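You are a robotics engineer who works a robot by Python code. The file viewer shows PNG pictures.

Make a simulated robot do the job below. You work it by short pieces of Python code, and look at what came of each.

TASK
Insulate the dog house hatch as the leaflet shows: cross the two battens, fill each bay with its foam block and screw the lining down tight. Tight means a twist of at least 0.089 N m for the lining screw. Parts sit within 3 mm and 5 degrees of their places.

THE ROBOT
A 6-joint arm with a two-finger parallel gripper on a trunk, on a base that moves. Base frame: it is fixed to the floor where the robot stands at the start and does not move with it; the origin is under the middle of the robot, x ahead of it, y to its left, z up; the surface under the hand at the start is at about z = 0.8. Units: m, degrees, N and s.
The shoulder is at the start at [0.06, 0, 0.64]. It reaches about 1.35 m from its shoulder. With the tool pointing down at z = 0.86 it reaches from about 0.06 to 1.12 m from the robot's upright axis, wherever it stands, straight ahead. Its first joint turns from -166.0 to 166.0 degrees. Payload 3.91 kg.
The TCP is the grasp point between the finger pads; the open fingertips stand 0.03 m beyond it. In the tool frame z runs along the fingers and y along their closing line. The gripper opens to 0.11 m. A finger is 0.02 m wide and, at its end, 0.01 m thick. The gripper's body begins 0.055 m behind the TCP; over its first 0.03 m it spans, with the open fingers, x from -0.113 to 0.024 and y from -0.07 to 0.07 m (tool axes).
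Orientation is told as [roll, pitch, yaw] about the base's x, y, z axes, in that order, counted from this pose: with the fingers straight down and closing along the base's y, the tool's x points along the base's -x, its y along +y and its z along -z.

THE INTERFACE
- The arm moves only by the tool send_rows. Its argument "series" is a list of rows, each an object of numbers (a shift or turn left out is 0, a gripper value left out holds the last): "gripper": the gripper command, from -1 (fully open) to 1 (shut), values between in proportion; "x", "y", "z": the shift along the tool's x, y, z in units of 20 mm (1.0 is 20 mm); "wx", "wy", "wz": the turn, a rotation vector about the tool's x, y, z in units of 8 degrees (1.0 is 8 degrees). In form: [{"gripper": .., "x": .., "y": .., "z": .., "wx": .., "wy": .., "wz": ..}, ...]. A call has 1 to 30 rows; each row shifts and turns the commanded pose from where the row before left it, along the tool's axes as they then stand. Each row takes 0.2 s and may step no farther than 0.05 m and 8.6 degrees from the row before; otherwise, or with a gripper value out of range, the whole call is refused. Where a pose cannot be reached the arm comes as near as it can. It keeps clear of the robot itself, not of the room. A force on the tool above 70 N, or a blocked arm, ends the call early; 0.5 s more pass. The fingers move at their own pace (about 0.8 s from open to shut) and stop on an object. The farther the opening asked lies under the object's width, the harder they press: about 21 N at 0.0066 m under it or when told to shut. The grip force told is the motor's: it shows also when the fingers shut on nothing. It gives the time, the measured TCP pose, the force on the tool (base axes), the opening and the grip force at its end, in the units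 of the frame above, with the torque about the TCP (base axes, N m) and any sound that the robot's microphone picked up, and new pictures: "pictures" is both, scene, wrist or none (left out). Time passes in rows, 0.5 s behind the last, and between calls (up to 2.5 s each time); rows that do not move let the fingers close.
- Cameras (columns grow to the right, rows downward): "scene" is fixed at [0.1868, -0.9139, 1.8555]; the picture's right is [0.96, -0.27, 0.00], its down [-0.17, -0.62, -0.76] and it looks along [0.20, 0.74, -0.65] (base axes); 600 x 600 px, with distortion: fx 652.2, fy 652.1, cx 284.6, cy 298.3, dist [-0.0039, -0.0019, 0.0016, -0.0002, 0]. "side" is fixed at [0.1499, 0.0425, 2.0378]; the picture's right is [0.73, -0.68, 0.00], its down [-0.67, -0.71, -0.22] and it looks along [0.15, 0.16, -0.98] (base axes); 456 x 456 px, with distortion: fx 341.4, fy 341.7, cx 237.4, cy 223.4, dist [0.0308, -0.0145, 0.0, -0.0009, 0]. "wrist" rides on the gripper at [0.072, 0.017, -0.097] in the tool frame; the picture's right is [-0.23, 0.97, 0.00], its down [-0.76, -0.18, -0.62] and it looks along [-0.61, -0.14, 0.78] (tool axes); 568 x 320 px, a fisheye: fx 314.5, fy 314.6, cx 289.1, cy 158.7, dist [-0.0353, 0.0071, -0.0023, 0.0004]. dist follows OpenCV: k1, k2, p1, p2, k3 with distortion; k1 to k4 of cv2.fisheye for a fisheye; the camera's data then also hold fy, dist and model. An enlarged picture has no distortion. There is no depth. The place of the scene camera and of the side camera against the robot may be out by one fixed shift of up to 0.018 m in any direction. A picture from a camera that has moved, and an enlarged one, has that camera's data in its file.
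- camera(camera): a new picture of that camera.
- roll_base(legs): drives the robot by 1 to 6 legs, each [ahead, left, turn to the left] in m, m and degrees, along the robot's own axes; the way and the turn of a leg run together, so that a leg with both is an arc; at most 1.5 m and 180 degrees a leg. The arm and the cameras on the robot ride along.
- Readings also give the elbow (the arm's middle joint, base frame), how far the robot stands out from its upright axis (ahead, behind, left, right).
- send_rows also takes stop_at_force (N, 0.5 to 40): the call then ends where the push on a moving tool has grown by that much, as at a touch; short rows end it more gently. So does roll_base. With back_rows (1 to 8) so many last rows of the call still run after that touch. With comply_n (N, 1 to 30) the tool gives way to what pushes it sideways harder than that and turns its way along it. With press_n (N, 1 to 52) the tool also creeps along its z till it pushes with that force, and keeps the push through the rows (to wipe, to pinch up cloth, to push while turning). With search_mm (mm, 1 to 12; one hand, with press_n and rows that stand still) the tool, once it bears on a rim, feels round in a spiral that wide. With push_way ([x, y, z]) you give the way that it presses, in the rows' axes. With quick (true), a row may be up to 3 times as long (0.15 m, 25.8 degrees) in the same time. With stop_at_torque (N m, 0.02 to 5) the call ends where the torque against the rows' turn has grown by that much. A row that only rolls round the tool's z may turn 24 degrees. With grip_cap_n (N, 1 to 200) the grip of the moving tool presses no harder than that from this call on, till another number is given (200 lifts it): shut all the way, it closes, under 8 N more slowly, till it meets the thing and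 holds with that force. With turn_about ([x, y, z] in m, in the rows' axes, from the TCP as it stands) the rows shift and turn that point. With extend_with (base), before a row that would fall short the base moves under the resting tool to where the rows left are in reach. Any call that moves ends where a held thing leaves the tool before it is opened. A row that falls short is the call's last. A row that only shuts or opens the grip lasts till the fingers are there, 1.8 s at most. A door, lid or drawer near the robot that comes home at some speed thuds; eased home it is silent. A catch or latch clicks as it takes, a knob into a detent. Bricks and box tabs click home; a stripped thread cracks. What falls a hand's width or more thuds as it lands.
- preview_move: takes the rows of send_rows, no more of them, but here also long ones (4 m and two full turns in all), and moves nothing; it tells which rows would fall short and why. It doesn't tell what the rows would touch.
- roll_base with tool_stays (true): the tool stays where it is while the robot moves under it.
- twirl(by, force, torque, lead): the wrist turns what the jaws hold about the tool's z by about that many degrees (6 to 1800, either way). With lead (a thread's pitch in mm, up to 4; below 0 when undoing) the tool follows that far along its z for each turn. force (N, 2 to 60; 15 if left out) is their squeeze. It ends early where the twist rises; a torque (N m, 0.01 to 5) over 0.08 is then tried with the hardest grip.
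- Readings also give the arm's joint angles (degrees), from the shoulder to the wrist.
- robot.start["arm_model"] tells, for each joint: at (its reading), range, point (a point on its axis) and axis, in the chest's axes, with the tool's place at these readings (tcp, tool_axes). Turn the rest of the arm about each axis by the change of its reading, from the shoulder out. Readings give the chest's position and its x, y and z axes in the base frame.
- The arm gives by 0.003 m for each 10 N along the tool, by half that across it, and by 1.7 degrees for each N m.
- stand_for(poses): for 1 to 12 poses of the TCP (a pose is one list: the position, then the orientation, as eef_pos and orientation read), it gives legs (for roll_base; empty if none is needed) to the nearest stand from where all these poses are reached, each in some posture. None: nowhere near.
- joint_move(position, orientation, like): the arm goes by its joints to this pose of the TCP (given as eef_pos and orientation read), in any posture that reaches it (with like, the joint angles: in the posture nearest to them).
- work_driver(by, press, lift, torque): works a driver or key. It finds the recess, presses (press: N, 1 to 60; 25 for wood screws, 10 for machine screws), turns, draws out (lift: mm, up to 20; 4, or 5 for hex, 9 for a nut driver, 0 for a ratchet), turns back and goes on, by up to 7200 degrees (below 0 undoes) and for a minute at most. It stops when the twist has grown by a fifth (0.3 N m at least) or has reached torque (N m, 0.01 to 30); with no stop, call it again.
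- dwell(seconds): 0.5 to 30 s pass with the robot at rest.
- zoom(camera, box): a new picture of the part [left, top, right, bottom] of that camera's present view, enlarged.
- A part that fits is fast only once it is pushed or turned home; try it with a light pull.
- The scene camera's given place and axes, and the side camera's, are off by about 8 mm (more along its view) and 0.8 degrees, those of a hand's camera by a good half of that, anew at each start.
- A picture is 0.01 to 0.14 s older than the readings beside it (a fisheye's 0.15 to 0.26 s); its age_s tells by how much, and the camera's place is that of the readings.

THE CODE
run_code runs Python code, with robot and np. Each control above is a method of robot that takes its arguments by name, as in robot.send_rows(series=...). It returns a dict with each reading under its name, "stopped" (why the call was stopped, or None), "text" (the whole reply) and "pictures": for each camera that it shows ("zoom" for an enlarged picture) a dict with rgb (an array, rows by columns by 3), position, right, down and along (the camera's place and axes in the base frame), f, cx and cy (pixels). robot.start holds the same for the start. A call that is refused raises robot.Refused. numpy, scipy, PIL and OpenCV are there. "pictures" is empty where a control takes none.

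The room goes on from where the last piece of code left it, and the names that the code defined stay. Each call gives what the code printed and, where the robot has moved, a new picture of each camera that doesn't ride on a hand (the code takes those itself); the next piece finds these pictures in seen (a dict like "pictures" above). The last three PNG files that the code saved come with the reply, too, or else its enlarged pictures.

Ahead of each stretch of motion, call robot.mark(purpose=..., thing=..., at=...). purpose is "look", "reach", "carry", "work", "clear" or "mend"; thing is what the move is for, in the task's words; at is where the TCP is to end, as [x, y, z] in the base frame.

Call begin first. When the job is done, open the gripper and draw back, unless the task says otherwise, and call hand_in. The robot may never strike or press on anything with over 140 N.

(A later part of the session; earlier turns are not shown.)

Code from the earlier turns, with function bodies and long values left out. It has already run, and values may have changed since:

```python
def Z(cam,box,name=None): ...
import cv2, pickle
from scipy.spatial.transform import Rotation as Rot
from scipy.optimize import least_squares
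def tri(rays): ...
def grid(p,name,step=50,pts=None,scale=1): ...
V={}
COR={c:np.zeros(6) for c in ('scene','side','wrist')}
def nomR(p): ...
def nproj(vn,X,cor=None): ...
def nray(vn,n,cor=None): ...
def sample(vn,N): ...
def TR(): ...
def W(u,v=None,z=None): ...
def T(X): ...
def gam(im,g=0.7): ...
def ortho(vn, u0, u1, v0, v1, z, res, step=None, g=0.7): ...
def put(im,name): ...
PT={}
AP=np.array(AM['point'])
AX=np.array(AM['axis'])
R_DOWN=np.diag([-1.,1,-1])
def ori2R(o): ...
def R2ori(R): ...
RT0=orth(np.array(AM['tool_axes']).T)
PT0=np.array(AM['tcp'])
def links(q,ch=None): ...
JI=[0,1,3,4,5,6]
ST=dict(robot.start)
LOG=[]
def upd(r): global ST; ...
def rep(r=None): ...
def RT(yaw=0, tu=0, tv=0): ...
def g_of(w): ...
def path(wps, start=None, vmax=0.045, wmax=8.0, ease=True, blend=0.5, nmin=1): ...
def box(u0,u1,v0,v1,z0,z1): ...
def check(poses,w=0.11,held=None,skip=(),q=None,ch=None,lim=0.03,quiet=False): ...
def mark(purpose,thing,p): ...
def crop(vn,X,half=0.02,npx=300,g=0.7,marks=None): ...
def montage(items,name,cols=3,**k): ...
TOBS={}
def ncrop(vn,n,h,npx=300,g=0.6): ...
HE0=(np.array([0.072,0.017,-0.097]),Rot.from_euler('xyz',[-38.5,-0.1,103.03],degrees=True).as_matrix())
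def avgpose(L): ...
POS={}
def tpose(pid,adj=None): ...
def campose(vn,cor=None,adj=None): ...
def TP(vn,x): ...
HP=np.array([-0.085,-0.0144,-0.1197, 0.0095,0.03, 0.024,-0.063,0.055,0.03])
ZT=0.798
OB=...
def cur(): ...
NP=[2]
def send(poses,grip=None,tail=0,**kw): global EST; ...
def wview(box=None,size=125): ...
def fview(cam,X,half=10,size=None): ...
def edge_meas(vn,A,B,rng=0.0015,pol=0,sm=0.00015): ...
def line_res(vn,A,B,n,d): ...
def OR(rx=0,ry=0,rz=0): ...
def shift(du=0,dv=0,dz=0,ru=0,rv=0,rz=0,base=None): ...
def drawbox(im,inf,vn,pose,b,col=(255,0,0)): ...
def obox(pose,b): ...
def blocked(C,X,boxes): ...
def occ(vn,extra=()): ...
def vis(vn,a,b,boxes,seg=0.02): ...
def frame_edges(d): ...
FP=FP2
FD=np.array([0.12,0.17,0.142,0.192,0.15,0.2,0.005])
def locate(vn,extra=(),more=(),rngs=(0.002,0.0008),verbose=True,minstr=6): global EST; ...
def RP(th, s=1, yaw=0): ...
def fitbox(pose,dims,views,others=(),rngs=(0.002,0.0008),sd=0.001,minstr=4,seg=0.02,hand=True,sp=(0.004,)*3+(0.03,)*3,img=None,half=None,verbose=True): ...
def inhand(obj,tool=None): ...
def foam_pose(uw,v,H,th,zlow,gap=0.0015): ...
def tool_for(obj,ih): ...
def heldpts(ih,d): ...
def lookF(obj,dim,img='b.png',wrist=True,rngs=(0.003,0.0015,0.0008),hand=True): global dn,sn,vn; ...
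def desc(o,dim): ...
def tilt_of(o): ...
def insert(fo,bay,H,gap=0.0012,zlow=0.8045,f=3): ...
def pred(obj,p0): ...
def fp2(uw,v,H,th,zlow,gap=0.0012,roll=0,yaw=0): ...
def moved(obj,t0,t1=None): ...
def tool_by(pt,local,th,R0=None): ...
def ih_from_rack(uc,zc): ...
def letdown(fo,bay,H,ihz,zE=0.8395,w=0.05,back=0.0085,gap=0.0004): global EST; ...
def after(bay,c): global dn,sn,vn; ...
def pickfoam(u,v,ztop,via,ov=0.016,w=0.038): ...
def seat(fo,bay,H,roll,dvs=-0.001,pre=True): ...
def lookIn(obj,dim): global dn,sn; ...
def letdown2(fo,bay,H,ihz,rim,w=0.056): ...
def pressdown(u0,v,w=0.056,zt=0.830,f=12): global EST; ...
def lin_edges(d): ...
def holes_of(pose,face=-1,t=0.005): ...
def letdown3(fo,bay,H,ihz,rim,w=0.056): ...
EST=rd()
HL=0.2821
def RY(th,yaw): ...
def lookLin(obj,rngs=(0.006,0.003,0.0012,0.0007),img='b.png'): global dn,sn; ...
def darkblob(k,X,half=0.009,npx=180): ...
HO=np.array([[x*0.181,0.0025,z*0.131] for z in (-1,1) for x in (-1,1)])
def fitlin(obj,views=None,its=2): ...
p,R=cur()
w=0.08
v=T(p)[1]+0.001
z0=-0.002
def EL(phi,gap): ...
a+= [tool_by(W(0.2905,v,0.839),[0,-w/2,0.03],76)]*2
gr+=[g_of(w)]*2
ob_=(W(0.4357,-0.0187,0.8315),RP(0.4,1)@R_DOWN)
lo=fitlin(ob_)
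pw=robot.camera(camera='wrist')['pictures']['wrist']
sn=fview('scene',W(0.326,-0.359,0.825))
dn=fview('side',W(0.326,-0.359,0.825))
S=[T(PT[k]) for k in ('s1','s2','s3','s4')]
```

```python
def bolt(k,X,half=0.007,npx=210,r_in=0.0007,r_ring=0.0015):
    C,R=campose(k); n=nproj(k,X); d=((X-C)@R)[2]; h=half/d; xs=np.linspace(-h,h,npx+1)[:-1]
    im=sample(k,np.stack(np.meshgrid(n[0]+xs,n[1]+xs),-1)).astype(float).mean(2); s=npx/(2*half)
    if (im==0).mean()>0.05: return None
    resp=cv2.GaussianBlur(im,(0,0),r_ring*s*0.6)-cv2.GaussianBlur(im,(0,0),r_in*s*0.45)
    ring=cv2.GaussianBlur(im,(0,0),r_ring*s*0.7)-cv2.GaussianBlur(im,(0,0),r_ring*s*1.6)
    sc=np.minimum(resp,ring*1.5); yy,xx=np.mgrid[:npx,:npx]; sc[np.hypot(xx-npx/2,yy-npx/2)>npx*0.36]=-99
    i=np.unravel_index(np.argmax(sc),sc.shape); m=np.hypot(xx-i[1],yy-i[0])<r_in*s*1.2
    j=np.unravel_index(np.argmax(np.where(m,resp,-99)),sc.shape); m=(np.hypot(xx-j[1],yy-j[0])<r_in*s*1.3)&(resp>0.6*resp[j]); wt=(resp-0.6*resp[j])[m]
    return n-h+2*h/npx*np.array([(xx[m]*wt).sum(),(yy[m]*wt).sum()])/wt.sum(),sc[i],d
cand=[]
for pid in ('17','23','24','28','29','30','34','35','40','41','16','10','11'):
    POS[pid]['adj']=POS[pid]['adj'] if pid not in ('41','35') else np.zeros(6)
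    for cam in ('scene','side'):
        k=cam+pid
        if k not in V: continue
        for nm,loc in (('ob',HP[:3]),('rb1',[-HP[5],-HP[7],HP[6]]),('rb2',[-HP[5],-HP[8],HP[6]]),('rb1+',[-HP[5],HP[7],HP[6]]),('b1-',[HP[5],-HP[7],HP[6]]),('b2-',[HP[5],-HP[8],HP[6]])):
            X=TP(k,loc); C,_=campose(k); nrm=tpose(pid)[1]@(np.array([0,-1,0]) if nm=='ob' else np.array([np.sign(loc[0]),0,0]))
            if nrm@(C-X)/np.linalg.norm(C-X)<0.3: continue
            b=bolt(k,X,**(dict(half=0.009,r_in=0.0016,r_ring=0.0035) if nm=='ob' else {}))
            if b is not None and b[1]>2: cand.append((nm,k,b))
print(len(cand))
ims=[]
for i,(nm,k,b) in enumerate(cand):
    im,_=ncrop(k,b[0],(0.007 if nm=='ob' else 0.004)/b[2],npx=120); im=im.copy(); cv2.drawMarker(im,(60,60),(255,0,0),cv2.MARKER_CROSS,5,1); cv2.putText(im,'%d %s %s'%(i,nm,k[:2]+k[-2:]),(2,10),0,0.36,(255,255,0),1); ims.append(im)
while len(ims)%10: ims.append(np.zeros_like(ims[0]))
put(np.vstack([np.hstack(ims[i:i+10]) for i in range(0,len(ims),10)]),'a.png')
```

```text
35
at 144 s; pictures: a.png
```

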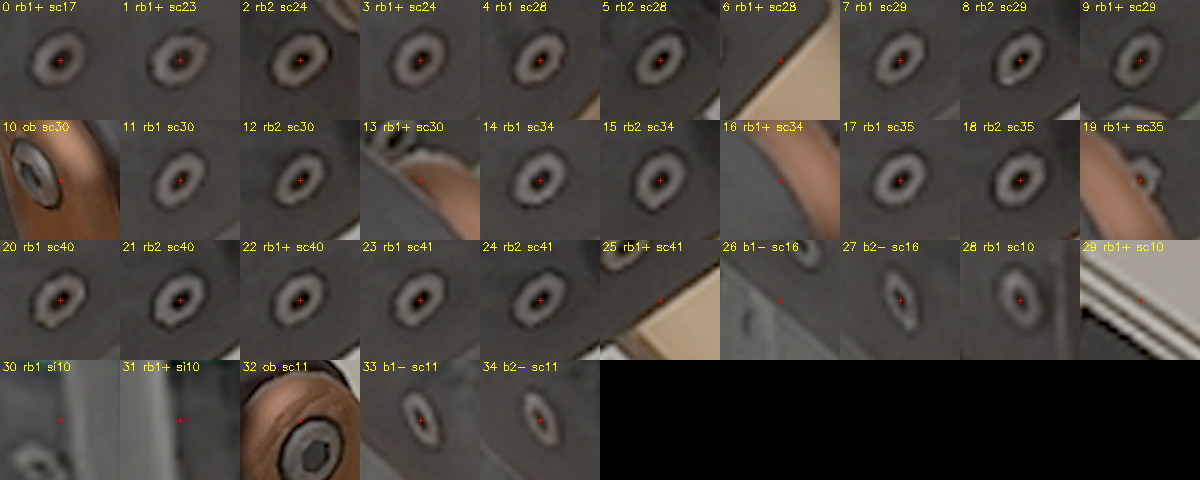

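```python
good=[0,1,2,3,4,5,7,8,9,11,12,14,15,17,18,20,21,22,23,24,27,33,34]
TO=[(nm,k,o[0],o[1]) for nm in TOBS for k,o in TOBS[nm].items()]+[(cand[i][0],cand[i][1],cand[i][2][0],0.00015/cand[i][2][2]) for i in good]
EO={}
sv=dict((k,POS[k]['adj'].copy()) for k in POS); EST_=EST
for k in ('w0','w1','w2','w10','w11','w15','w16','w17','w23','w24','w25','w28','w29','w30','w34','w40'):
    pid=V[k]['pid']; ex=[obox(tpose(pid),(-0.143,0.117,-0.014,0.014,0.008,0.035))] if pid in ('10','11') else ([obox(tpose(pid),(-0.06,0.06,-0.013,0.013,0.008,0.14))] if pid in ('16','17') else [])
    ob,r_=locate(k,ex,rngs=(0.0008,),verbose=False); EO[k]=[o for o,e in zip(ob,r_) if abs(e)<0.35]; POS[pid]['adj']=sv[pid]
EST=EST_
print({k:len(v) for k,v in EO.items()})
def tpt2(nm,k,h):
    w=V[k].get('w',0)/2+h[9]
    return {'ob':h[:3],'f+':[h[3],w,h[4]],'f-':[h[3],-w,h[4]],'g-':[-h[3],-w,h[4]],'b1-':[h[5],-h[7],h[6]],'b1+':[h[5],h[7],h[6]],'b2-':[h[5],-h[8],h[6]],'b2+':[h[5],h[8],h[6]],'rb1':[-h[5],-h[7],h[6]],'rb2':[-h[5],-h[8],h[6]],'rb1+':[-h[5],h[7],h[6]]}[nm]
pids=sorted({V[k]['pid'] for k in EO}|{V[t[1]]['pid'] for t in TO},key=int)
EA={k:(np.array([o[0] for o in v]),np.array([o[1] for o in v]),np.array([o[2] for o in v]),np.array([o[3] for o in v])) for k,v in EO.items() if len(v)}
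def un(x): return x[:6],x[6:16],x[16:22],{k:x[22+6*i:28+6*i] for i,k in enumerate(pids)}
def f(x,det=None):
    he,h,off,adj=un(x); cor=dict(COR); cor['wrist']=he
    r=[he/np.array([0.005,0.005,0.01,0.01,0.01,0.01]),off/np.r_[[0.003]*3,[0.002]*3],[(h[3]-0.0097)/0.0006,(h[4]-0.03)/0.0015,h[9]/0.0006]]
    r+=[(adj[k]-off)/np.r_[[0.0009]*3,[0.002]*3]*np.sqrt(POS[k]['n']) for k in pids]
    for k,(A,B,N,D) in EA.items():
        C,R=campose(k,cor,adj); a_=(A-C)@R; b_=(B-C)@R; a_=a_[:,:2]/a_[:,2:]; b_=b_[:,:2]/b_[:,2:]; t=b_-a_; t/=np.linalg.norm(t,axis=1)[:,None]
        r.append((-(N-a_)[:,0]*t[:,1]+(N-a_)[:,1]*t[:,0])*D/0.0004)
    for nm,k,n,s in TO:
        p,Rt=tpose(V[k]['pid'],adj); C,R=campose(k,cor,adj); c=(p+Rt@np.array(tpt2(nm,k,h))-C)@R; r.append((c[:2]/c[2]-n)/s)
        if det is not None: det.append((nm,k,round(float(np.linalg.norm(r[-1])),1)))
    return np.concatenate(r)
x0=np.r_[COR['wrist'],HP,0,np.zeros(6),np.concatenate([POS[k]['adj'] for k in pids])]
s=least_squares(f,x0,x_scale=0.001,loss='soft_l1',max_nfev=30); he,h,off,adj=un(s.x); sd=np.sqrt(np.diag(np.linalg.pinv(s.jac.T@s.jac)))
print('he',np.round(he[:3]*1e3,2),np.round(np.degrees(he[3:]),2),'was',np.round(COR['wrist'][:3]*1e3,2),np.round(np.degrees(COR['wrist'][3:]),2),'sd',np.round(sd[:3]*1e3,2))
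print('h',np.round(h*1e3,2),'sd',np.round(sd[6:16]*1e3,2)); print('off',np.round(T(off[:3])*1e3,2),np.round(np.degrees(T(off[3:])),2),np.round(sd[16:19]*1e3,2))
for k in pids: print(k,np.round(T(adj[k][:3]-off[:3])*1e3,1),np.round(np.degrees(T(adj[k][3:]-off[3:])),2))
det=[]; f(s.x,det); print([d for d in det if d[2]>1.5])
```

```text
{'w0': 140, 'w1': 98, 'w2': 80, 'w10': 1, 'w11': 56, 'w15': 123, 'w16': 118, 'w17': 48, 'w23': 42, 'w24': 47, 'w25': 81, 'w28': 20, 'w29': 33, 'w30': 32, 'w34': 47, 'w40': 58}
he [ -1.06   3.13 -12.34] [ 0.33  0.08 -0.14] was [ -0.82   2.69 -10.38] [ 0.33 -0.05 -0.06] sd [0.1  0.44 0.54]
h [ -84.84  -13.68 -131.23    9.58   30.25   23.37  -63.38   45.96   25.27    0.73] sd [0.28 0.29 0.73 0.16 0.71 0.1  0.68 0.06 0.05 0.15]
off [-0.59 -0.3  -1.1 ] [-0.03 -0.06 -0.12] [0.25 0.23 0.67]
0 [ 0.6 -0.6  0.6] [-0.1   0.04  0.05]
1 [ 0.5 -0.1 -0.6] [ 0.07 -0.04  0.01]
2 [ 0.   0.5 -0.1] [ 0.11  0.26 -0.02]
10 [ 0.1 -0.  -0.3] [ 0.02 -0.02  0.01]
11 [-0.5 -0.5  1.4] [ 0.14 -0.05  0.29]
15 [-0.3  0.3  1.5] [-0.01  0.08  0.02]
16 [-0.1  1.2  0.1] [-0.15  0.08  0.1 ]
17 [ 0.8  0.5 -1. ] [-0.07 -0.02 -0.22]
23 [ 0.1  0.3 -0.8] [ 0.05 -0.09 -0.12]
24 [-0.1  0.2  0.2] [-0.12 -0.07 -0.15]
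25 [-0.2 -1.1 -0.2] [0.06 0.01 0.1 ]
28 [ 0.1 -0.1 -0. ] [ 0.09 -0.08 -0.08]
29 [-0.4 -0.6  0.3] [0.06 0.21 0.01]
30 [-0.1 -0.4  0.8] [0.04 0.09 0.01]
34 [-0.3 -0.5 -0.2] [-0.03 -0.08  0.02]
35 [0.  0.1 0.1] [-0.  0. -0.]
40 [ 0.8  1.2 -0.6] [-0.14 -0.24 -0.13]
41 [-0.7  0.1 -0.2] [ 0.   -0.01 -0.  ]
[('ob', 'side2', 1.6), ('b1+', 'w2', 2.0), ('rb1+', 'scene17', 4.4), ('rb1+', 'scene23', 5.5), ('rb1', 'scene40', 2.8), ('rb2', 'scene40', 2.9), ('rb1+', 'scene40', 3.0), ('b1-', 'scene11', 2.2), ('b2-', 'scene11', 1.9)]
at 144 s; pictures: none, as the robot has not moved
```

```python
COR['wrist']=he.copy(); HP=h[:9].copy(); PADIN=h[9]; OFF=off.copy()
for k in pids: POS[k]['adj']=adj[k].copy()
def addoff(a): return a[0]+OFF[:3],Rot.from_rotvec(OFF[3:]).as_matrix()@a[1]
def rd(): return addoff((np.array(ST['eef_pos'],float),ori2R(ST['orientation'])))
def setpose(pid,eef,camp=None,extra=()):
    L=[eef]+list(extra)
    if camp is not None:
        R=nomR(camp)@HE0[1].T; L.append(addoff((np.array(camp['position'])-R@HE0[0],R)))
    POS[pid]=dict(prior=avgpose(L),adj=np.zeros(6),n=len(L))
def ring(k,X,r=0.0034,half=0.007,npx=280,show=None):
    # centre of the bright rim on a screw head, by a top-view ring match
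    t=T(X); res=2*half/npx; im=ortho(k,t[0]-half,t[0]+half,t[1]-half,t[1]+half,t[2],res,g=1).astype(np.float32).mean(2)[:npx,:npx]
    R_=int(0.0045/res); yy,xx=np.mgrid[-R_:R_+1,-R_:R_+1]; rr=np.hypot(xx,yy)*res
    K=np.exp(-((rr-r)/0.00025)**2); K/=K.sum(); K2=np.exp(-((rr-r+0.0008)/0.00025)**2); K3=np.exp(-((rr-r-0.0008)/0.00025)**2); K=(K-0.6*K2/K2.sum()-0.4*K3/K3.sum()).astype(np.float32)
    sc=cv2.filter2D(im,-1,K); y,x=np.mgrid[:npx,:npx]; sc[np.hypot(x-npx/2,y-npx/2)>npx*0.25]=-99
    i=np.unravel_index(np.argmax(sc),sc.shape)
    if show is not None:
        o=cv2.cvtColor(gam(im.astype(np.uint8)),cv2.COLOR_GRAY2RGB); cv2.circle(o,(int(i[1]),int(i[0])),int(r/res),(255,0,0),1); show.append(o)
    return nproj(k,W(t[0]+half-i[0]*res,t[1]+half-i[1]*res,t[2])),sc[i]
SH=[]; sh=[]
for s_ in S:
    X=W(s_[0],s_[1],0.836)
    for it in range(2):
        X,e=tri([nray(k,ring(k,X,show=sh if it else None)[0]) for k in (sn,dn)])
    SH.append(X); print(np.round(T(X)*1e3,2),np.round(np.array(e)*1e3,2))
put(np.vstack([np.hstack(sh[0::2]),np.hstack(sh[1::2])]),'a.png')
BK=fitbox((W(0.3252,-0.3594,0.810),OR()),[0.09,0.09,0.024],[sn,dn],rngs=(0.003,0.0012,0.0007),sd=0.003,hand=False,minstr=2,img='b.png')
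```

```text
[ 347.76 -336.76  835.41] [0.04 0.04]
[ 347.7 -380.8  835.6] [0. 0.]
[ 303.78 -336.78  835.53] [0.04 0.04]
[ 303.76 -380.77  835.56] [0. 0.]
box 49 / 54 med 0.05 pos [ 325.79 -358.81  810.74] rot [-0.12 -0.1   0.04] dims [89.8 89.9 23.4] sd [0.06 0.06 0.17] [0.16 0.2  0.09]
at 144 s; pictures: a.png, b.png
```

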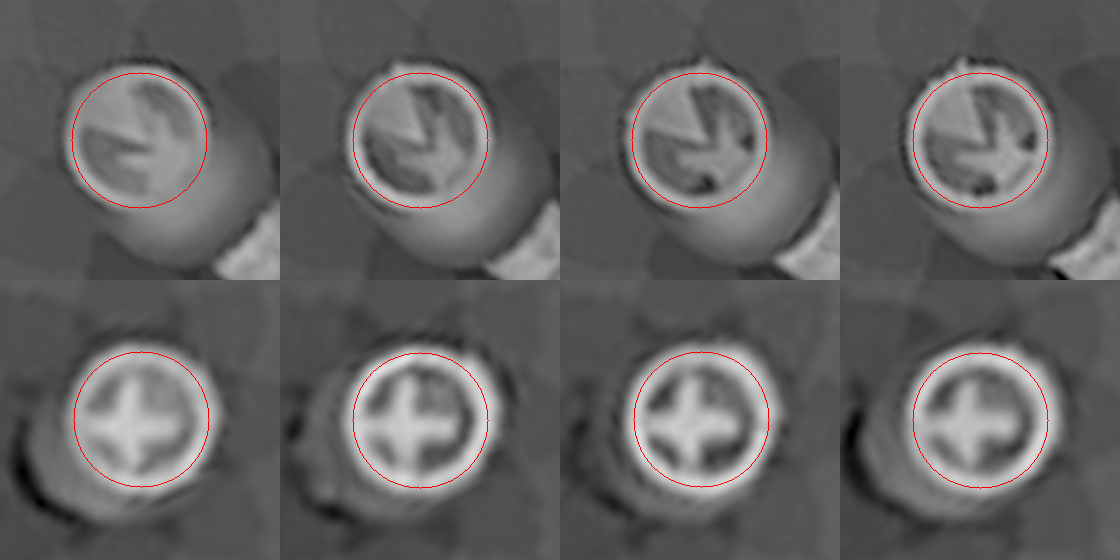

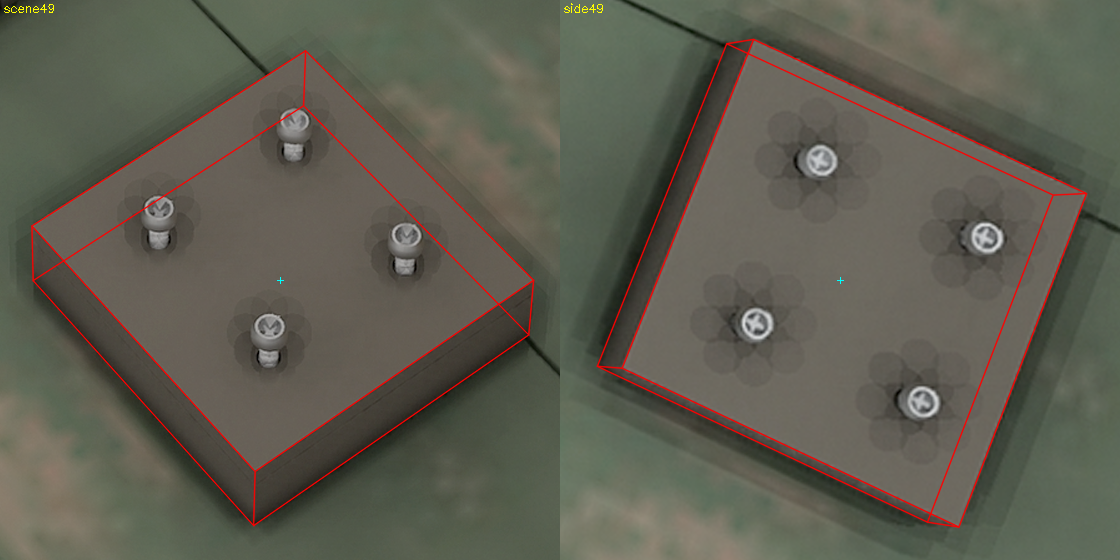

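```python
EST=rd()
OB['frame']=box(0.286,0.586,-0.219,0.182,ZT,0.833); OB.pop('lipN'); OB['screws']=box(0.281,0.371,-0.404,-0.314,ZT,0.8225)
YS=-30; TIP=0.0303
def over(X,dz,yaw=YS): return np.array([X[0],X[1],X[2]+TIP+dz]),RT(yaw)
hv=over(SH[0],0.007)
a=path([shift(0,-0.01,0.04),over(SH[0],0.045),hv],vmax=0.045); check(a,w=0.05,lim=0.02)
mark('reach','lining screw',over(SH[0],-0.004)[0])
r=send(a,grip=[None]*2+[g_of(0.022)]*(len(a)-2))
BE=[(W(0.32579+s*0.04493,-0.35881-0.042,0.8224),W(0.32579+s*0.04493,-0.35881+0.042,0.8224)) for s in (1,-1)]+[(W(0.32579-0.042,-0.35881+s*0.04493,0.8224),W(0.32579+0.042,-0.35881+s*0.04493,0.8224)) for s in (1,-1)]
vn=wview([140,0,420,220],95); grid(V[vn]['tiles'][-1],'a.png',scale=2)
put(ortho(vn,0.27,0.39,-0.42,-0.30,0.8355,0.00015,0.02),'b.png')
sn=fview('scene',TP(vn,[0,0,0])); montage([(sn,TP(vn,[0,0,-0.005]))],'c.png',cols=1,half=0.08,npx=700)
```

```text
11 rows; q end [ 32.  23.   0.  81.  -0.  76. -23.] min [ 18.  -4.   0.  80.  -0.  60. -23.] max [ 32.  23.   0. 113.  10.  79.  46.] maxstep 9.0
  near: {}
t 147.6 stop None | uvz [ 349.1 -336.   873.4] ori(tab) [ -0.2    0.4  -29.59] F(tab) [-1.1  0.5 -0.4] Tq [-0.02 -0.01 -0.01] w 0.0221 gf 0.0 q [31.5, 22.9, 0.0, 81.0, -0.5, 76.2, -23.6]
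   extra {"joints allow a turn about the tool's z of": [190.0, -140.0]}
at 148 s; pictures: scene, side, a.png, b.png, c.png
```

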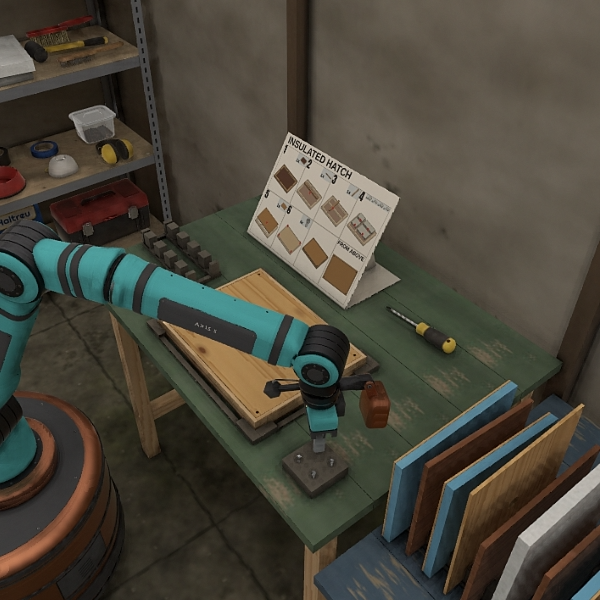

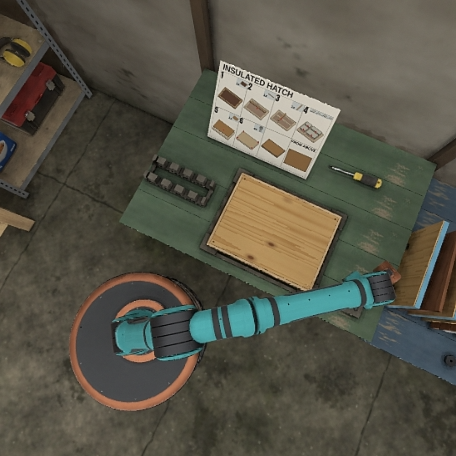

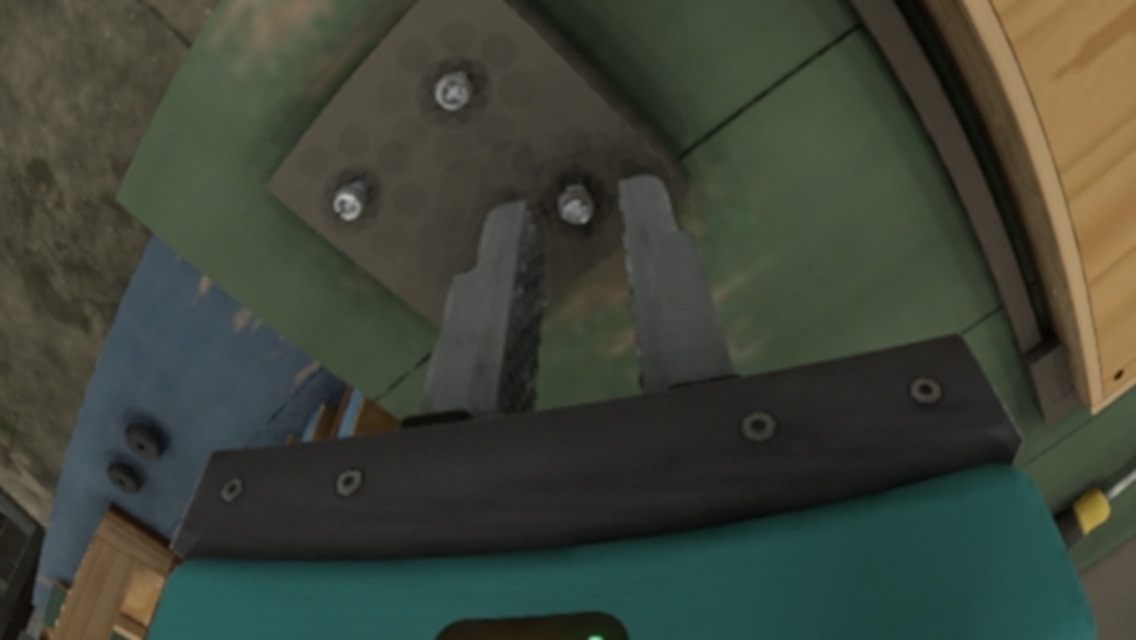

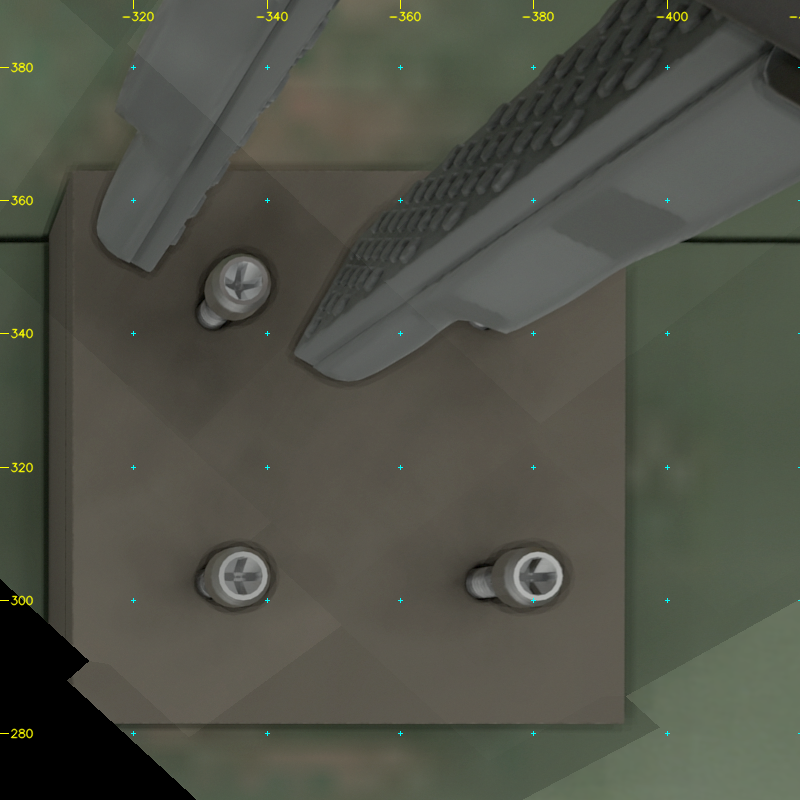

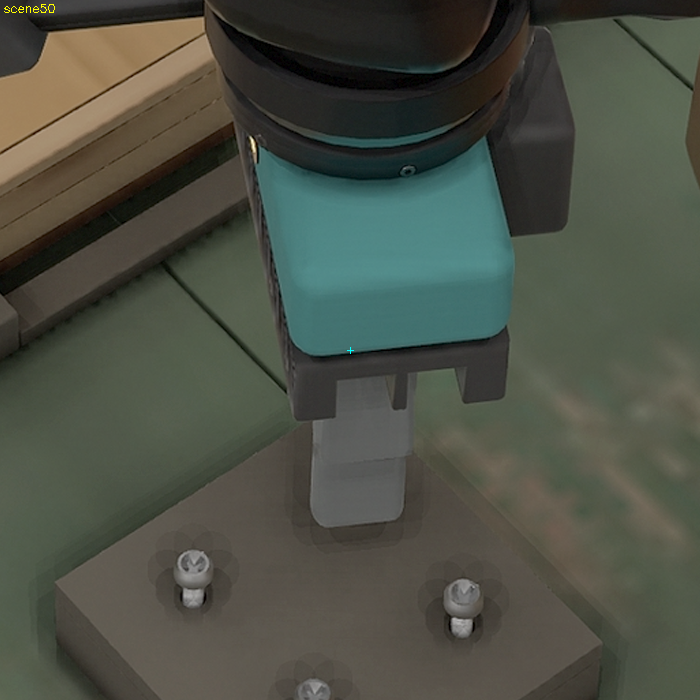

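```python
LIP=[(a_,b_) for j,(a_,b_) in enumerate([(FP[0]+FP[1]@np.array(a),FP[0]+FP[1]@np.array(b)) for a,b in frame_edges(FD)]) if j%8 in (6,7)]
LH=[lo[0]+lo[1]@h_ for h_ in HO]; print([np.round(T(x)*1e3,2) for x in LH])
def inview(k,X,extra=()):
    C,R=campose(k); c=(X-C)@R
    if c[2]<0.02 or blocked(C,X,occ(k,extra)): return False
    return bool(sample(k,np.array([[c[:2]/c[2]+d for d in ([0.03,0.03],[-0.03,-0.03],[0.03,-0.03],[-0.03,0.03])]])).sum(2).min()>0)
def holeobs(k,X,half=0.007,res=0.00005,show=None):
    t=T(X); im=ortho(k,t[0]-half,t[0]+half,t[1]-half,t[1]+half,t[2],res,g=1).astype(np.float32); g=cv2.GaussianBlur(im[...,0],(0,0),1.5)
    n=g.shape[0]; c=np.array([n/2,n/2.]); 
    for rng in (0.0022,0.0007):
        P_=[]
        for an in np.linspace(0,2*np.pi,48,endpoint=False):
            rr=np.arange(0.00325-rng,0.00325+rng,res)/res; d=np.array([np.cos(an),np.sin(an)]); pts=(c+rr[:,None]*d).astype(np.float32)
            pr=cv2.remap(g,pts[None,:,0],pts[None,:,1],cv2.INTER_LINEAR,borderMode=cv2.BORDER_REPLICATE)[0]; gr_=np.gradient(pr); i=int(np.argmax(gr_))
            if gr_[i]>1.0: P_.append(pts[i])
        P_=np.array(P_)
        if len(P_)<12: return None
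        s=least_squares(lambda x:np.r_[np.linalg.norm(P_-x[:2],axis=1)-x[2],(x[2]-0.00325/res)*1.5],np.r_[c,0.00325/res],loss='cauchy',f_scale=1.5); c=s.x[:2]
    if show is not None:
        o=gam(im.astype(np.uint8)); cv2.circle(o,(int(c[0]),int(c[1])),int(s.x[2]),(255,0,0),1); show.append(o[:280,:280])
    return nproj(k,W(t[0]+half-c[1]*res,t[1]+half-c[0]*res,t[2])),s.x[2]*res
def locate2(k,heads=(),holes=(),edges=(),extra=(),show=None):
    global EST
    pid=V[k]['pid']; segs=[]
    for a,b in edges: segs+=[(a+(b-a)*t0,a+(b-a)*t1) for t0,t1 in vis(k,a,b,occ(k,extra),0.02)]
    sp=np.r_[[0.0009]*3,[0.0018]*3]/np.sqrt(POS[pid]['n']); C=campose(k)[0]
    for it,rng in enumerate((0.002,0.0008)):
        ob=[(a,b,edge_meas(k,a,b,rng)) for a,b in segs]; ob=[(a,b,m[0],m[3]) for a,b,m in ob if m is not None and m[1]>4]
        po=[(X,ring(k,X,show=show if it else None)[0]) for X in heads if inview(k,X,extra)]
        for X in holes:
            if inview(k,X,extra):
                o=holeobs(k,X,show=show if it else None)
                if o is not None: po.append((X,o[0]))
        def f(x):
            POS[pid]['adj']=x
            return np.r_[[line_res(k,a,b,n,d)/0.0003 for a,b,n,d in ob],np.ravel([(nproj(k,X)-n)*np.linalg.norm(X-C)/(0.00008 if np.linalg.norm(X-C)<0.22 else 0.0003) for X,n in po]),x/sp]
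        s=least_squares(f,POS[pid]['adj'].copy(),loss='soft_l1' if it==0 else 'cauchy',x_scale=0.001,f_scale=1.5); r=f(s.x)
    sd=np.sqrt(np.diag(np.linalg.inv(s.jac.T@s.jac))); EST=tpose(pid); p,R=EST
    print('locate2 edges',len(ob),np.round(np.median(np.abs(r[:len(ob)]))*0.3,2) if ob else None,'pts',np.round(r[len(ob):-6],1),'adj',np.round(T(s.x[:3])*1e3,2),np.round(np.degrees(T(s.x[3:])),2),'sd',np.round(sd[:3]*1e3,2))
    print('   tip',np.round(T(p+R@[0,0,TIP])*1e3,2),'ori',np.round(R2ori(TR().T@R),2))
sh=[]; locate2(vn,SH,[],BE+LIP,show=sh); put(np.hstack(sh),'a.png')
im,inf=crop(sn,TP(vn,[0,-0.015,0.02]),half=0.025,npx=600)
for b in [(-.0096,.0096,-0.0205,-0.0117,0.005,TIP)]: drawbox(im,inf,sn,cur(),b)
put(im,'b.png')
```

```text
[array([567.04, 161.92, 832.74]), array([ 566.97, -200.08,  833.08]), array([305.04, 161.97, 832.78]), array([ 304.97, -200.03,  833.11])]
locate2 edges 21 0.03 pts [ 9.4  4.9 -0.3 -0.4  0.1  0. ] adj [ 0.19 -0.64 -0.78] [-0.03  0.02  0.02] sd [0.06 0.09 0.14]
   tip [ 349.59 -336.59  840.81] ori [ -0.13   0.3  -29.73]
at 148 s; pictures: a.png, b.png
```

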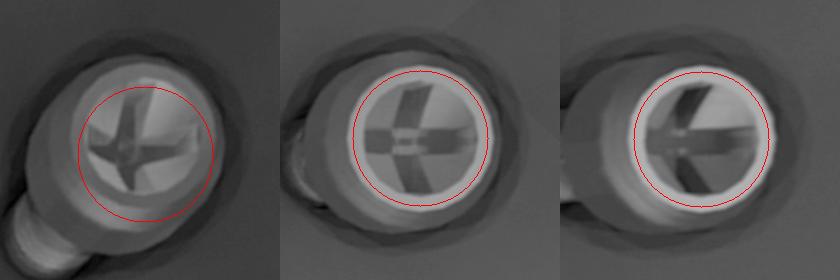

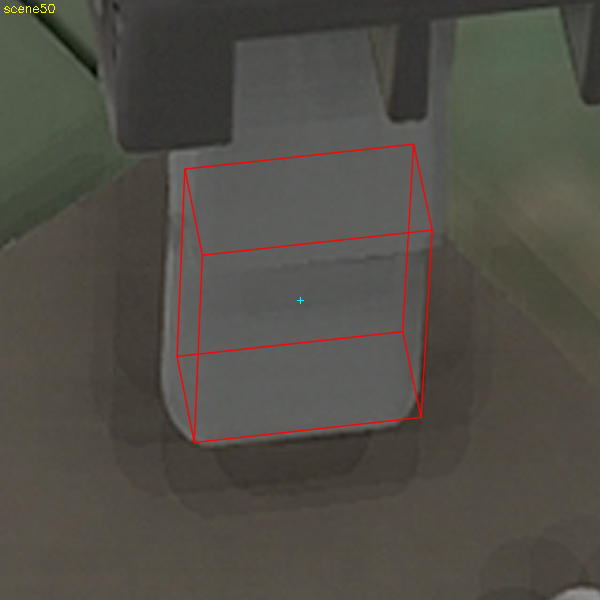

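```python
def tipto(X,yaw=YS):
    R=RT(yaw); return np.asarray(X)-R@np.array([0,0,TIP]),R
tg=tipto(W(0.34775+0.0003,-0.33678-0.0002,0.8315))
r=send(path([tg],vmax=0.005),grip=g_of(0.02))
def lookB(box=[140,0,420,220]):
    global vn
    vn=wview(box,95); sh=[]; locate2(vn,[SH[i] for i in LEFT],[],BE+LIP,show=sh)
    p,R=cur(); 
    for i in LEFT[:1]: print('   head in tool',np.round(R.T@(SH[i]-p)*1e3,2))
    im,inf=crop(vn,TP(vn,[0,0,0.028]),half=0.02,npx=600,marks=[TP(vn,[0,0,z]) for z in (0.0263,0.0303)]); put(im,'a.png')
LEFT=[0,1,2,3]
lookB()
```

```text
t 148.7 stop None | uvz [ 347.5 -334.5  864.2] ori(tab) [ -0.1    0.   -30.09] F(tab) [-0.2  0.8  0. ] Tq [-0.01 -0.01  0.02] w 0.0198 gf 0.0 q [31.7, 22.7, 0.0, 82.2, -0.4, 74.7, -23.3]
   extra {"joints allow a turn about the tool's z of": [190.0, -140.0]}
locate2 edges 20 0.03 pts [ 8.7  4.3 -0.1 -0.5 -0.2  0.1] adj [ 0.19 -0.59  2.02] [-0.02  0.01 -0.02] sd [0.06 0.09 0.14]
   tip [ 346.64 -336.66  834.74] ori [ -0.12  -0.16 -30.25]
   head in tool [-1.02  0.47 29.64]
at 149 s; pictures: scene, side, a.png
```

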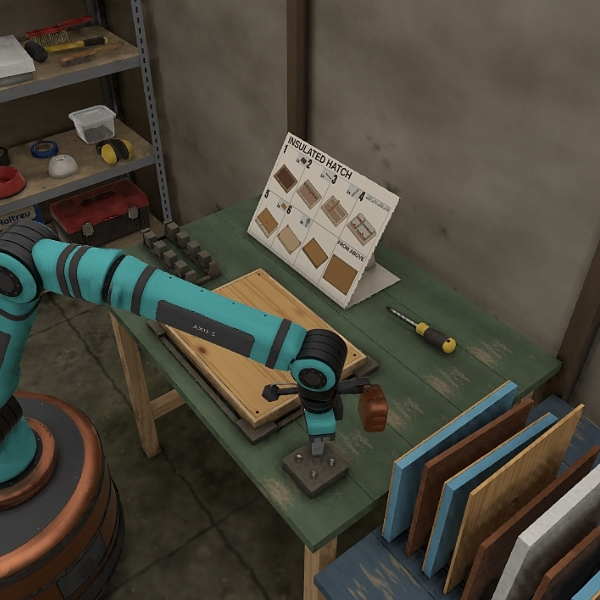

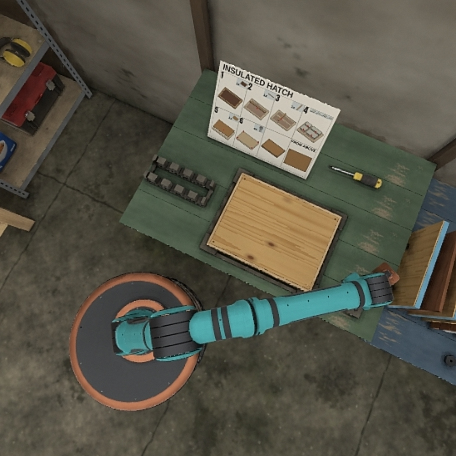

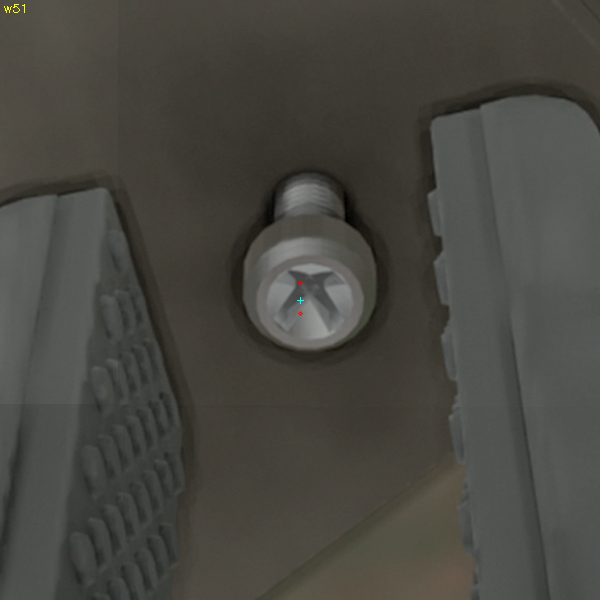

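```python
def jac(q):
    L=links(q); pe=L[-1][0]@PT0+L[-1][1]+L[-1][0]@RT0@np.array([0,0,TIP])
    return np.array([np.r_[np.cross(L[i][0]@AX[i],pe-(L[i][0]@AP[i]+L[i][1])),L[i][0]@AX[i]] for i in JI]).T*np.pi/180
def tipof(P): return P[0]+P[1]@np.array([0,0,TIP])
def djoint(A,B,q=None):
    J=jac(np.array(ST['joint angles'] if q is None else q,float)); return np.linalg.solve(J,np.r_[tipof(B)-tipof(A),Rot.from_matrix(B[1]@A[1].T).as_rotvec()])
A_=tpose('50'); B_=tpose('51')
print('cmd',np.round(djoint(A_,tg),3)); print('act',np.round(djoint(A_,B_),3)); print('prev dir',np.round(djoint(a[-2],a[-1]),3),np.round(djoint(a[-3],a[-2]),3),np.round(djoint(a[-4],a[-3]),3))
for L_ in LOG[-2:]: print(L_['joint angles'])
```

```text
cmd [ 0.177  0.016  0.962  0.247 -1.205  0.033]
act [ 0.229 -0.23   0.987  0.203 -1.177  0.239]
prev dir [ 0.006  0.27   1.186 -0.003 -1.456  0.005] [ 0.392  1.718 -0.12  -0.752 -1.52  -3.135] [ 0.959  3.266 -4.823 -1.876  1.75  -7.88 ]
[31.5, 22.9, 0.0, 81.0, -0.5, 76.2, -23.6]
[31.7, 22.7, 0.0, 82.2, -0.4, 74.7, -23.3]
at 149 s; pictures: none, as the robot has not moved
```

```python
import inspect
lookB()
p=robot.camera(camera='wrist')['pictures']['wrist']
from PIL import Image
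Image.fromarray(p['rgb']).resize((1136,640),Image.LANCZOS).save('b.png')
```

```text
(wps, start=None, vmax=0.045, wmax=8.0, ease=True, blend=0.5, nmin=1)
locate2 edges 20 0.03 pts [ 8.7  4.3 -0.1 -0.5 -0.2  0.1] adj [ 0.19 -0.59  2.02] [-0.02  0.01 -0.02] sd [0.06 0.09 0.14]
   tip [ 346.64 -336.66  834.74] ori [ -0.12  -0.16 -30.25]
   head in tool [-1.02  0.47 29.64]
at 149 s; pictures: a.png, b.png
```

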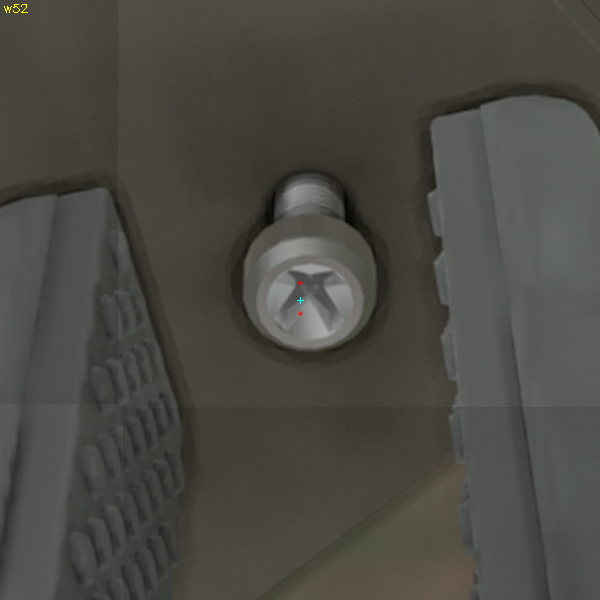

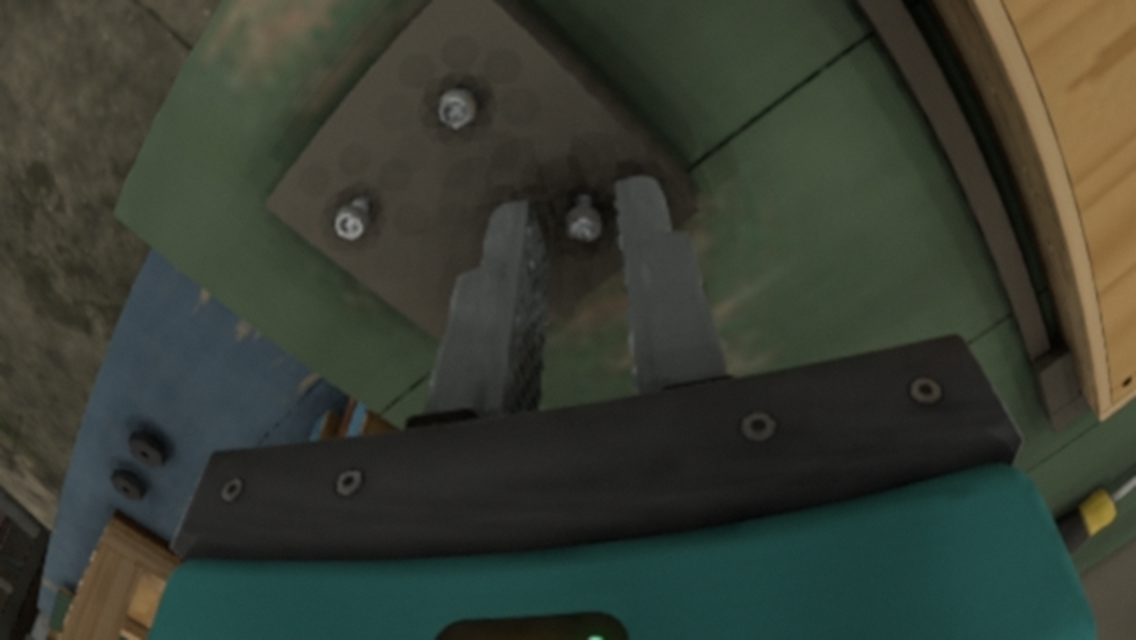

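```python
P=shift(du=0.0010,dv=-0.0001,dz=-0.0013)
print(np.round(np.degrees(djoint(cur(),P)),3))
A=cur()
r=send([P],tail=1)
lookB()
print('actual',np.round(np.degrees(djoint(A,cur())),3))
```

```text
[-2.981  5.18   0.122 -0.032 -5.282  3.025]
t 149.3 stop None | uvz [ 347.8 -336.5  862.6] ori(tab) [ -0.1    0.   -30.09] F(tab) [1.3 0.2 0.4] Tq [0.01 0.02 0.01] w 0.0198 gf 0.0 q [31.6, 22.9, 0.0, 82.2, -0.4, 74.6, -23.3]
   extra {"joints allow a turn about the tool's z of": [190.0, -140.0]}
locate2 edges 20 0.03 pts [ 8.8  2.7 -0.1 -1.4 -0.1  0.1] adj [-2.02 -0.07  2.74] [-0.03 -0.01 -0.  ] sd [0.07 0.1  0.15]
   tip [ 346.05 -337.07  833.02] ori [ -0.07  -0.15 -30.29]
   head in tool [-1.33  1.13 27.92]
actual [ 3.61   2.254  7.024  2.344 -7.874 -1.883]
at 149 s; pictures: scene, side, a.png
```

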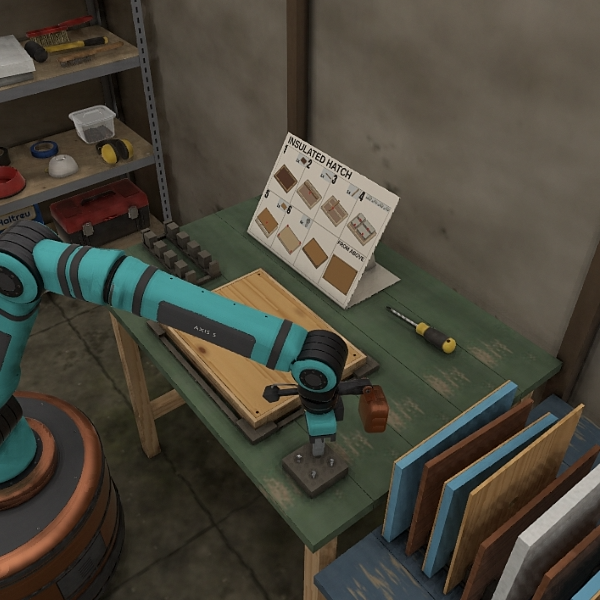

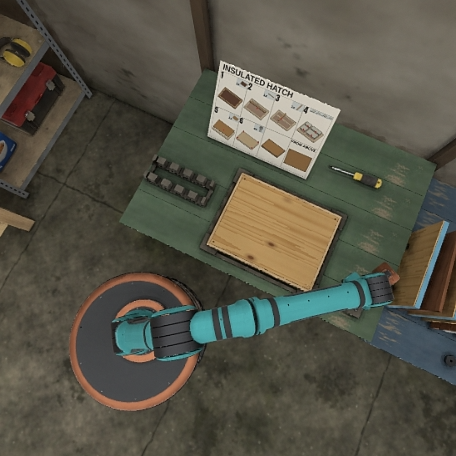

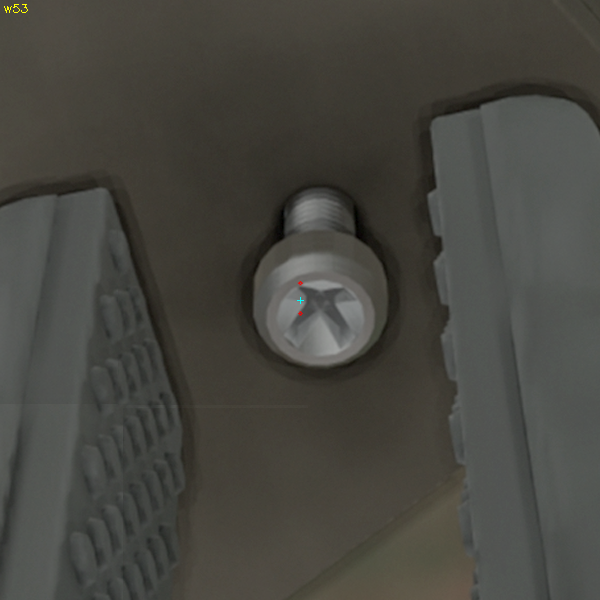

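```python
P=shift(du=0.0016,dv=0.0003,dz=-0.0016)
print(np.round(djoint(cur(),P),3))
A=cur()
r=send([P],tail=2)
lookB()
print('actual',np.round(djoint(A,cur()),3))
```

```text
[-0.102  0.1    0.019 -0.001 -0.119  0.103]
t 150.0 stop None | uvz [ 349.4 -336.5  860.4] ori(tab) [ -0.1    0.   -30.09] F(tab) [-0.3 -0.5 -0.6] Tq [-0.01  0.    0.02] w 0.0198 gf 0.0 q [31.5, 23.0, 0.0, 82.2, -0.4, 74.5, -23.2]
   extra {'mean force': [0.07, 0.05, 0.06], "joints allow a turn about the tool's z of": [190.0, -140.0]}
locate2 edges 20 0.02 pts [ 9.   4.5 -0.2 -0.5 -0.2  0.1] adj [-1.11 -0.09  1.4 ] [-0.02  0.   -0.  ] sd [0.06 0.09 0.14]
   tip [ 348.3  -336.88  830.59] ori [ -0.1   -0.14 -30.24]
   head in tool [ 0.51 -0.17 25.48]
actual [-0.144  0.161  0.016 -0.036 -0.18   0.104]
at 150 s; pictures: scene, side, a.png
```

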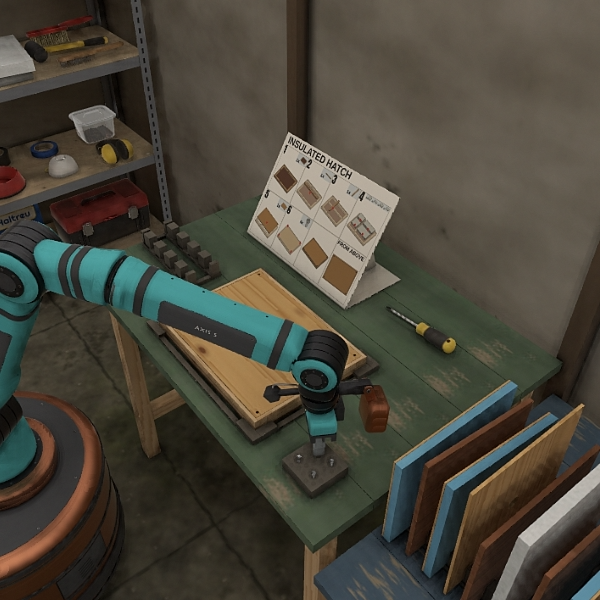

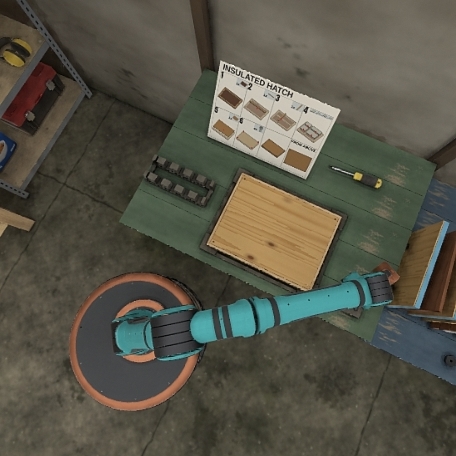

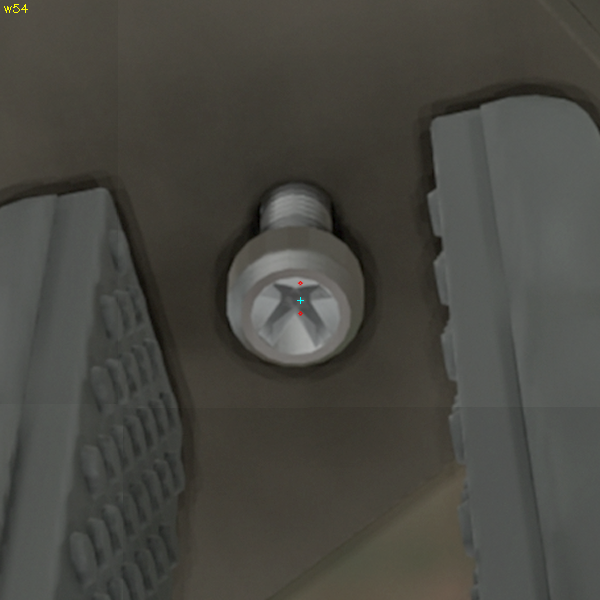

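```python
r=upd(robot.send_rows(series=[{'gripper':1.0}])); rep(r)
lookB()
```

```text
t 150.6 stop None | uvz [ 349.6 -336.2  860.5] ori(tab) [ -0.1    0.   -30.09] F(tab) [-0.4  0.1  1.4] Tq [-0.04 -0.01  0.01] w 0.0079 gf 20.9 q [31.5, 23.0, 0.0, 82.1, -0.4, 74.6, -23.2]
   extra {'mean force': [0.19, -0.3, 0.4], "joints allow a turn about the tool's z of": [190.0, -140.0]}
locate2 edges 20 0.02 pts [-5.5 35.9  0.5 -0.3 -0.3  0.2] adj [-0.77 -0.24  0.99] [-0.01 -0.01  0.01] sd [0.06 0.09 0.14]
   tip [ 348.84 -336.73  830.29] ori [ -0.07  -0.11 -30.22]
   head in tool [ 0.91 -0.57 25.18]
at 151 s; pictures: scene, side, a.png
```

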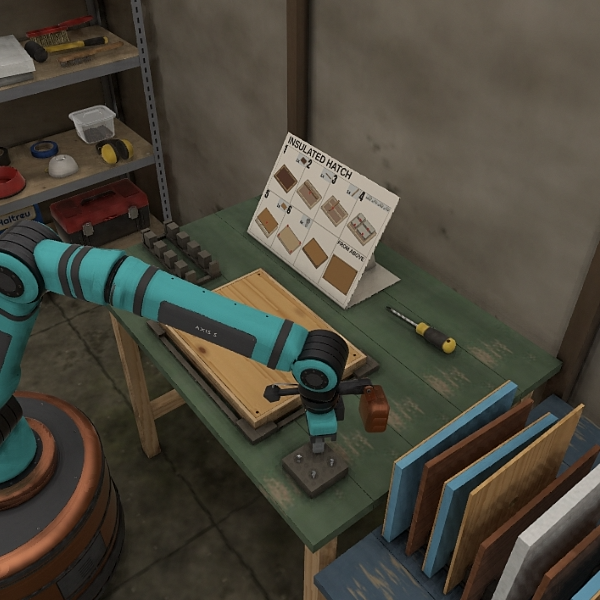

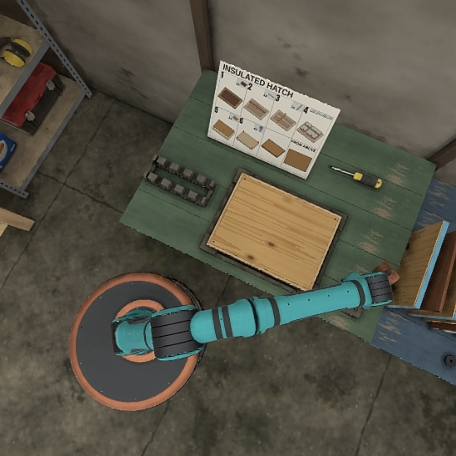

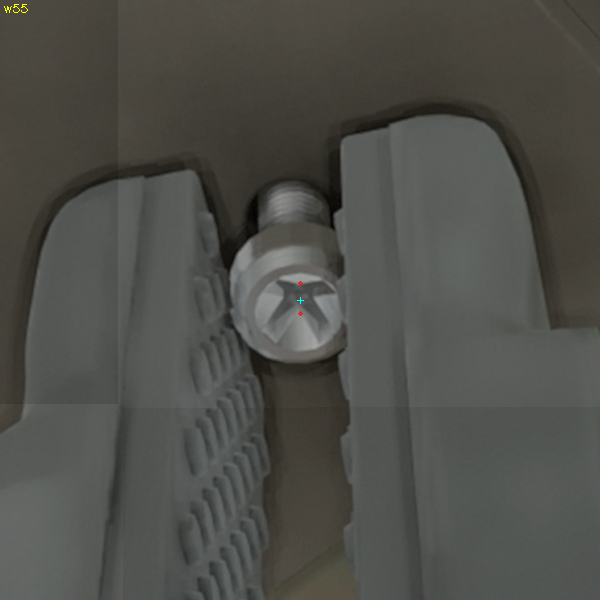

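```python
print({k:np.round(np.array(v)*1e3) if not isinstance(v,dict) else v for k,v in OB.items()})
print([np.round(T(x)*1e3,1) for x in LH])
NRi=3
P1=shift(dz=0.020); P2=shift(dz=0.044); P3=over(LH[NRi],0.036)
ps=path([P1],vmax=0.008,ease=False)+path([P2,P3],start=P1,vmax=0.035,blend=0.5)
check(ps,0.008)
print([np.round(T(tipof(p))*1e3) for p in ps])
```

```text
Traceback (most recent call last):
  File "code109", line 1, in <module>
    print({k:np.round(np.array(v)*1e3) if not isinstance(v,dict) else v for k,v in OB.items()})
                      ~~~~~~~~^^^
ValueError: setting an array element with a sequence. The requested array has an inhomogeneous shape after 2 dimensions. The detected shape was (3, 3) + inhomogeneous part.
at 151 s; pictures: none, as the robot has not moved
```

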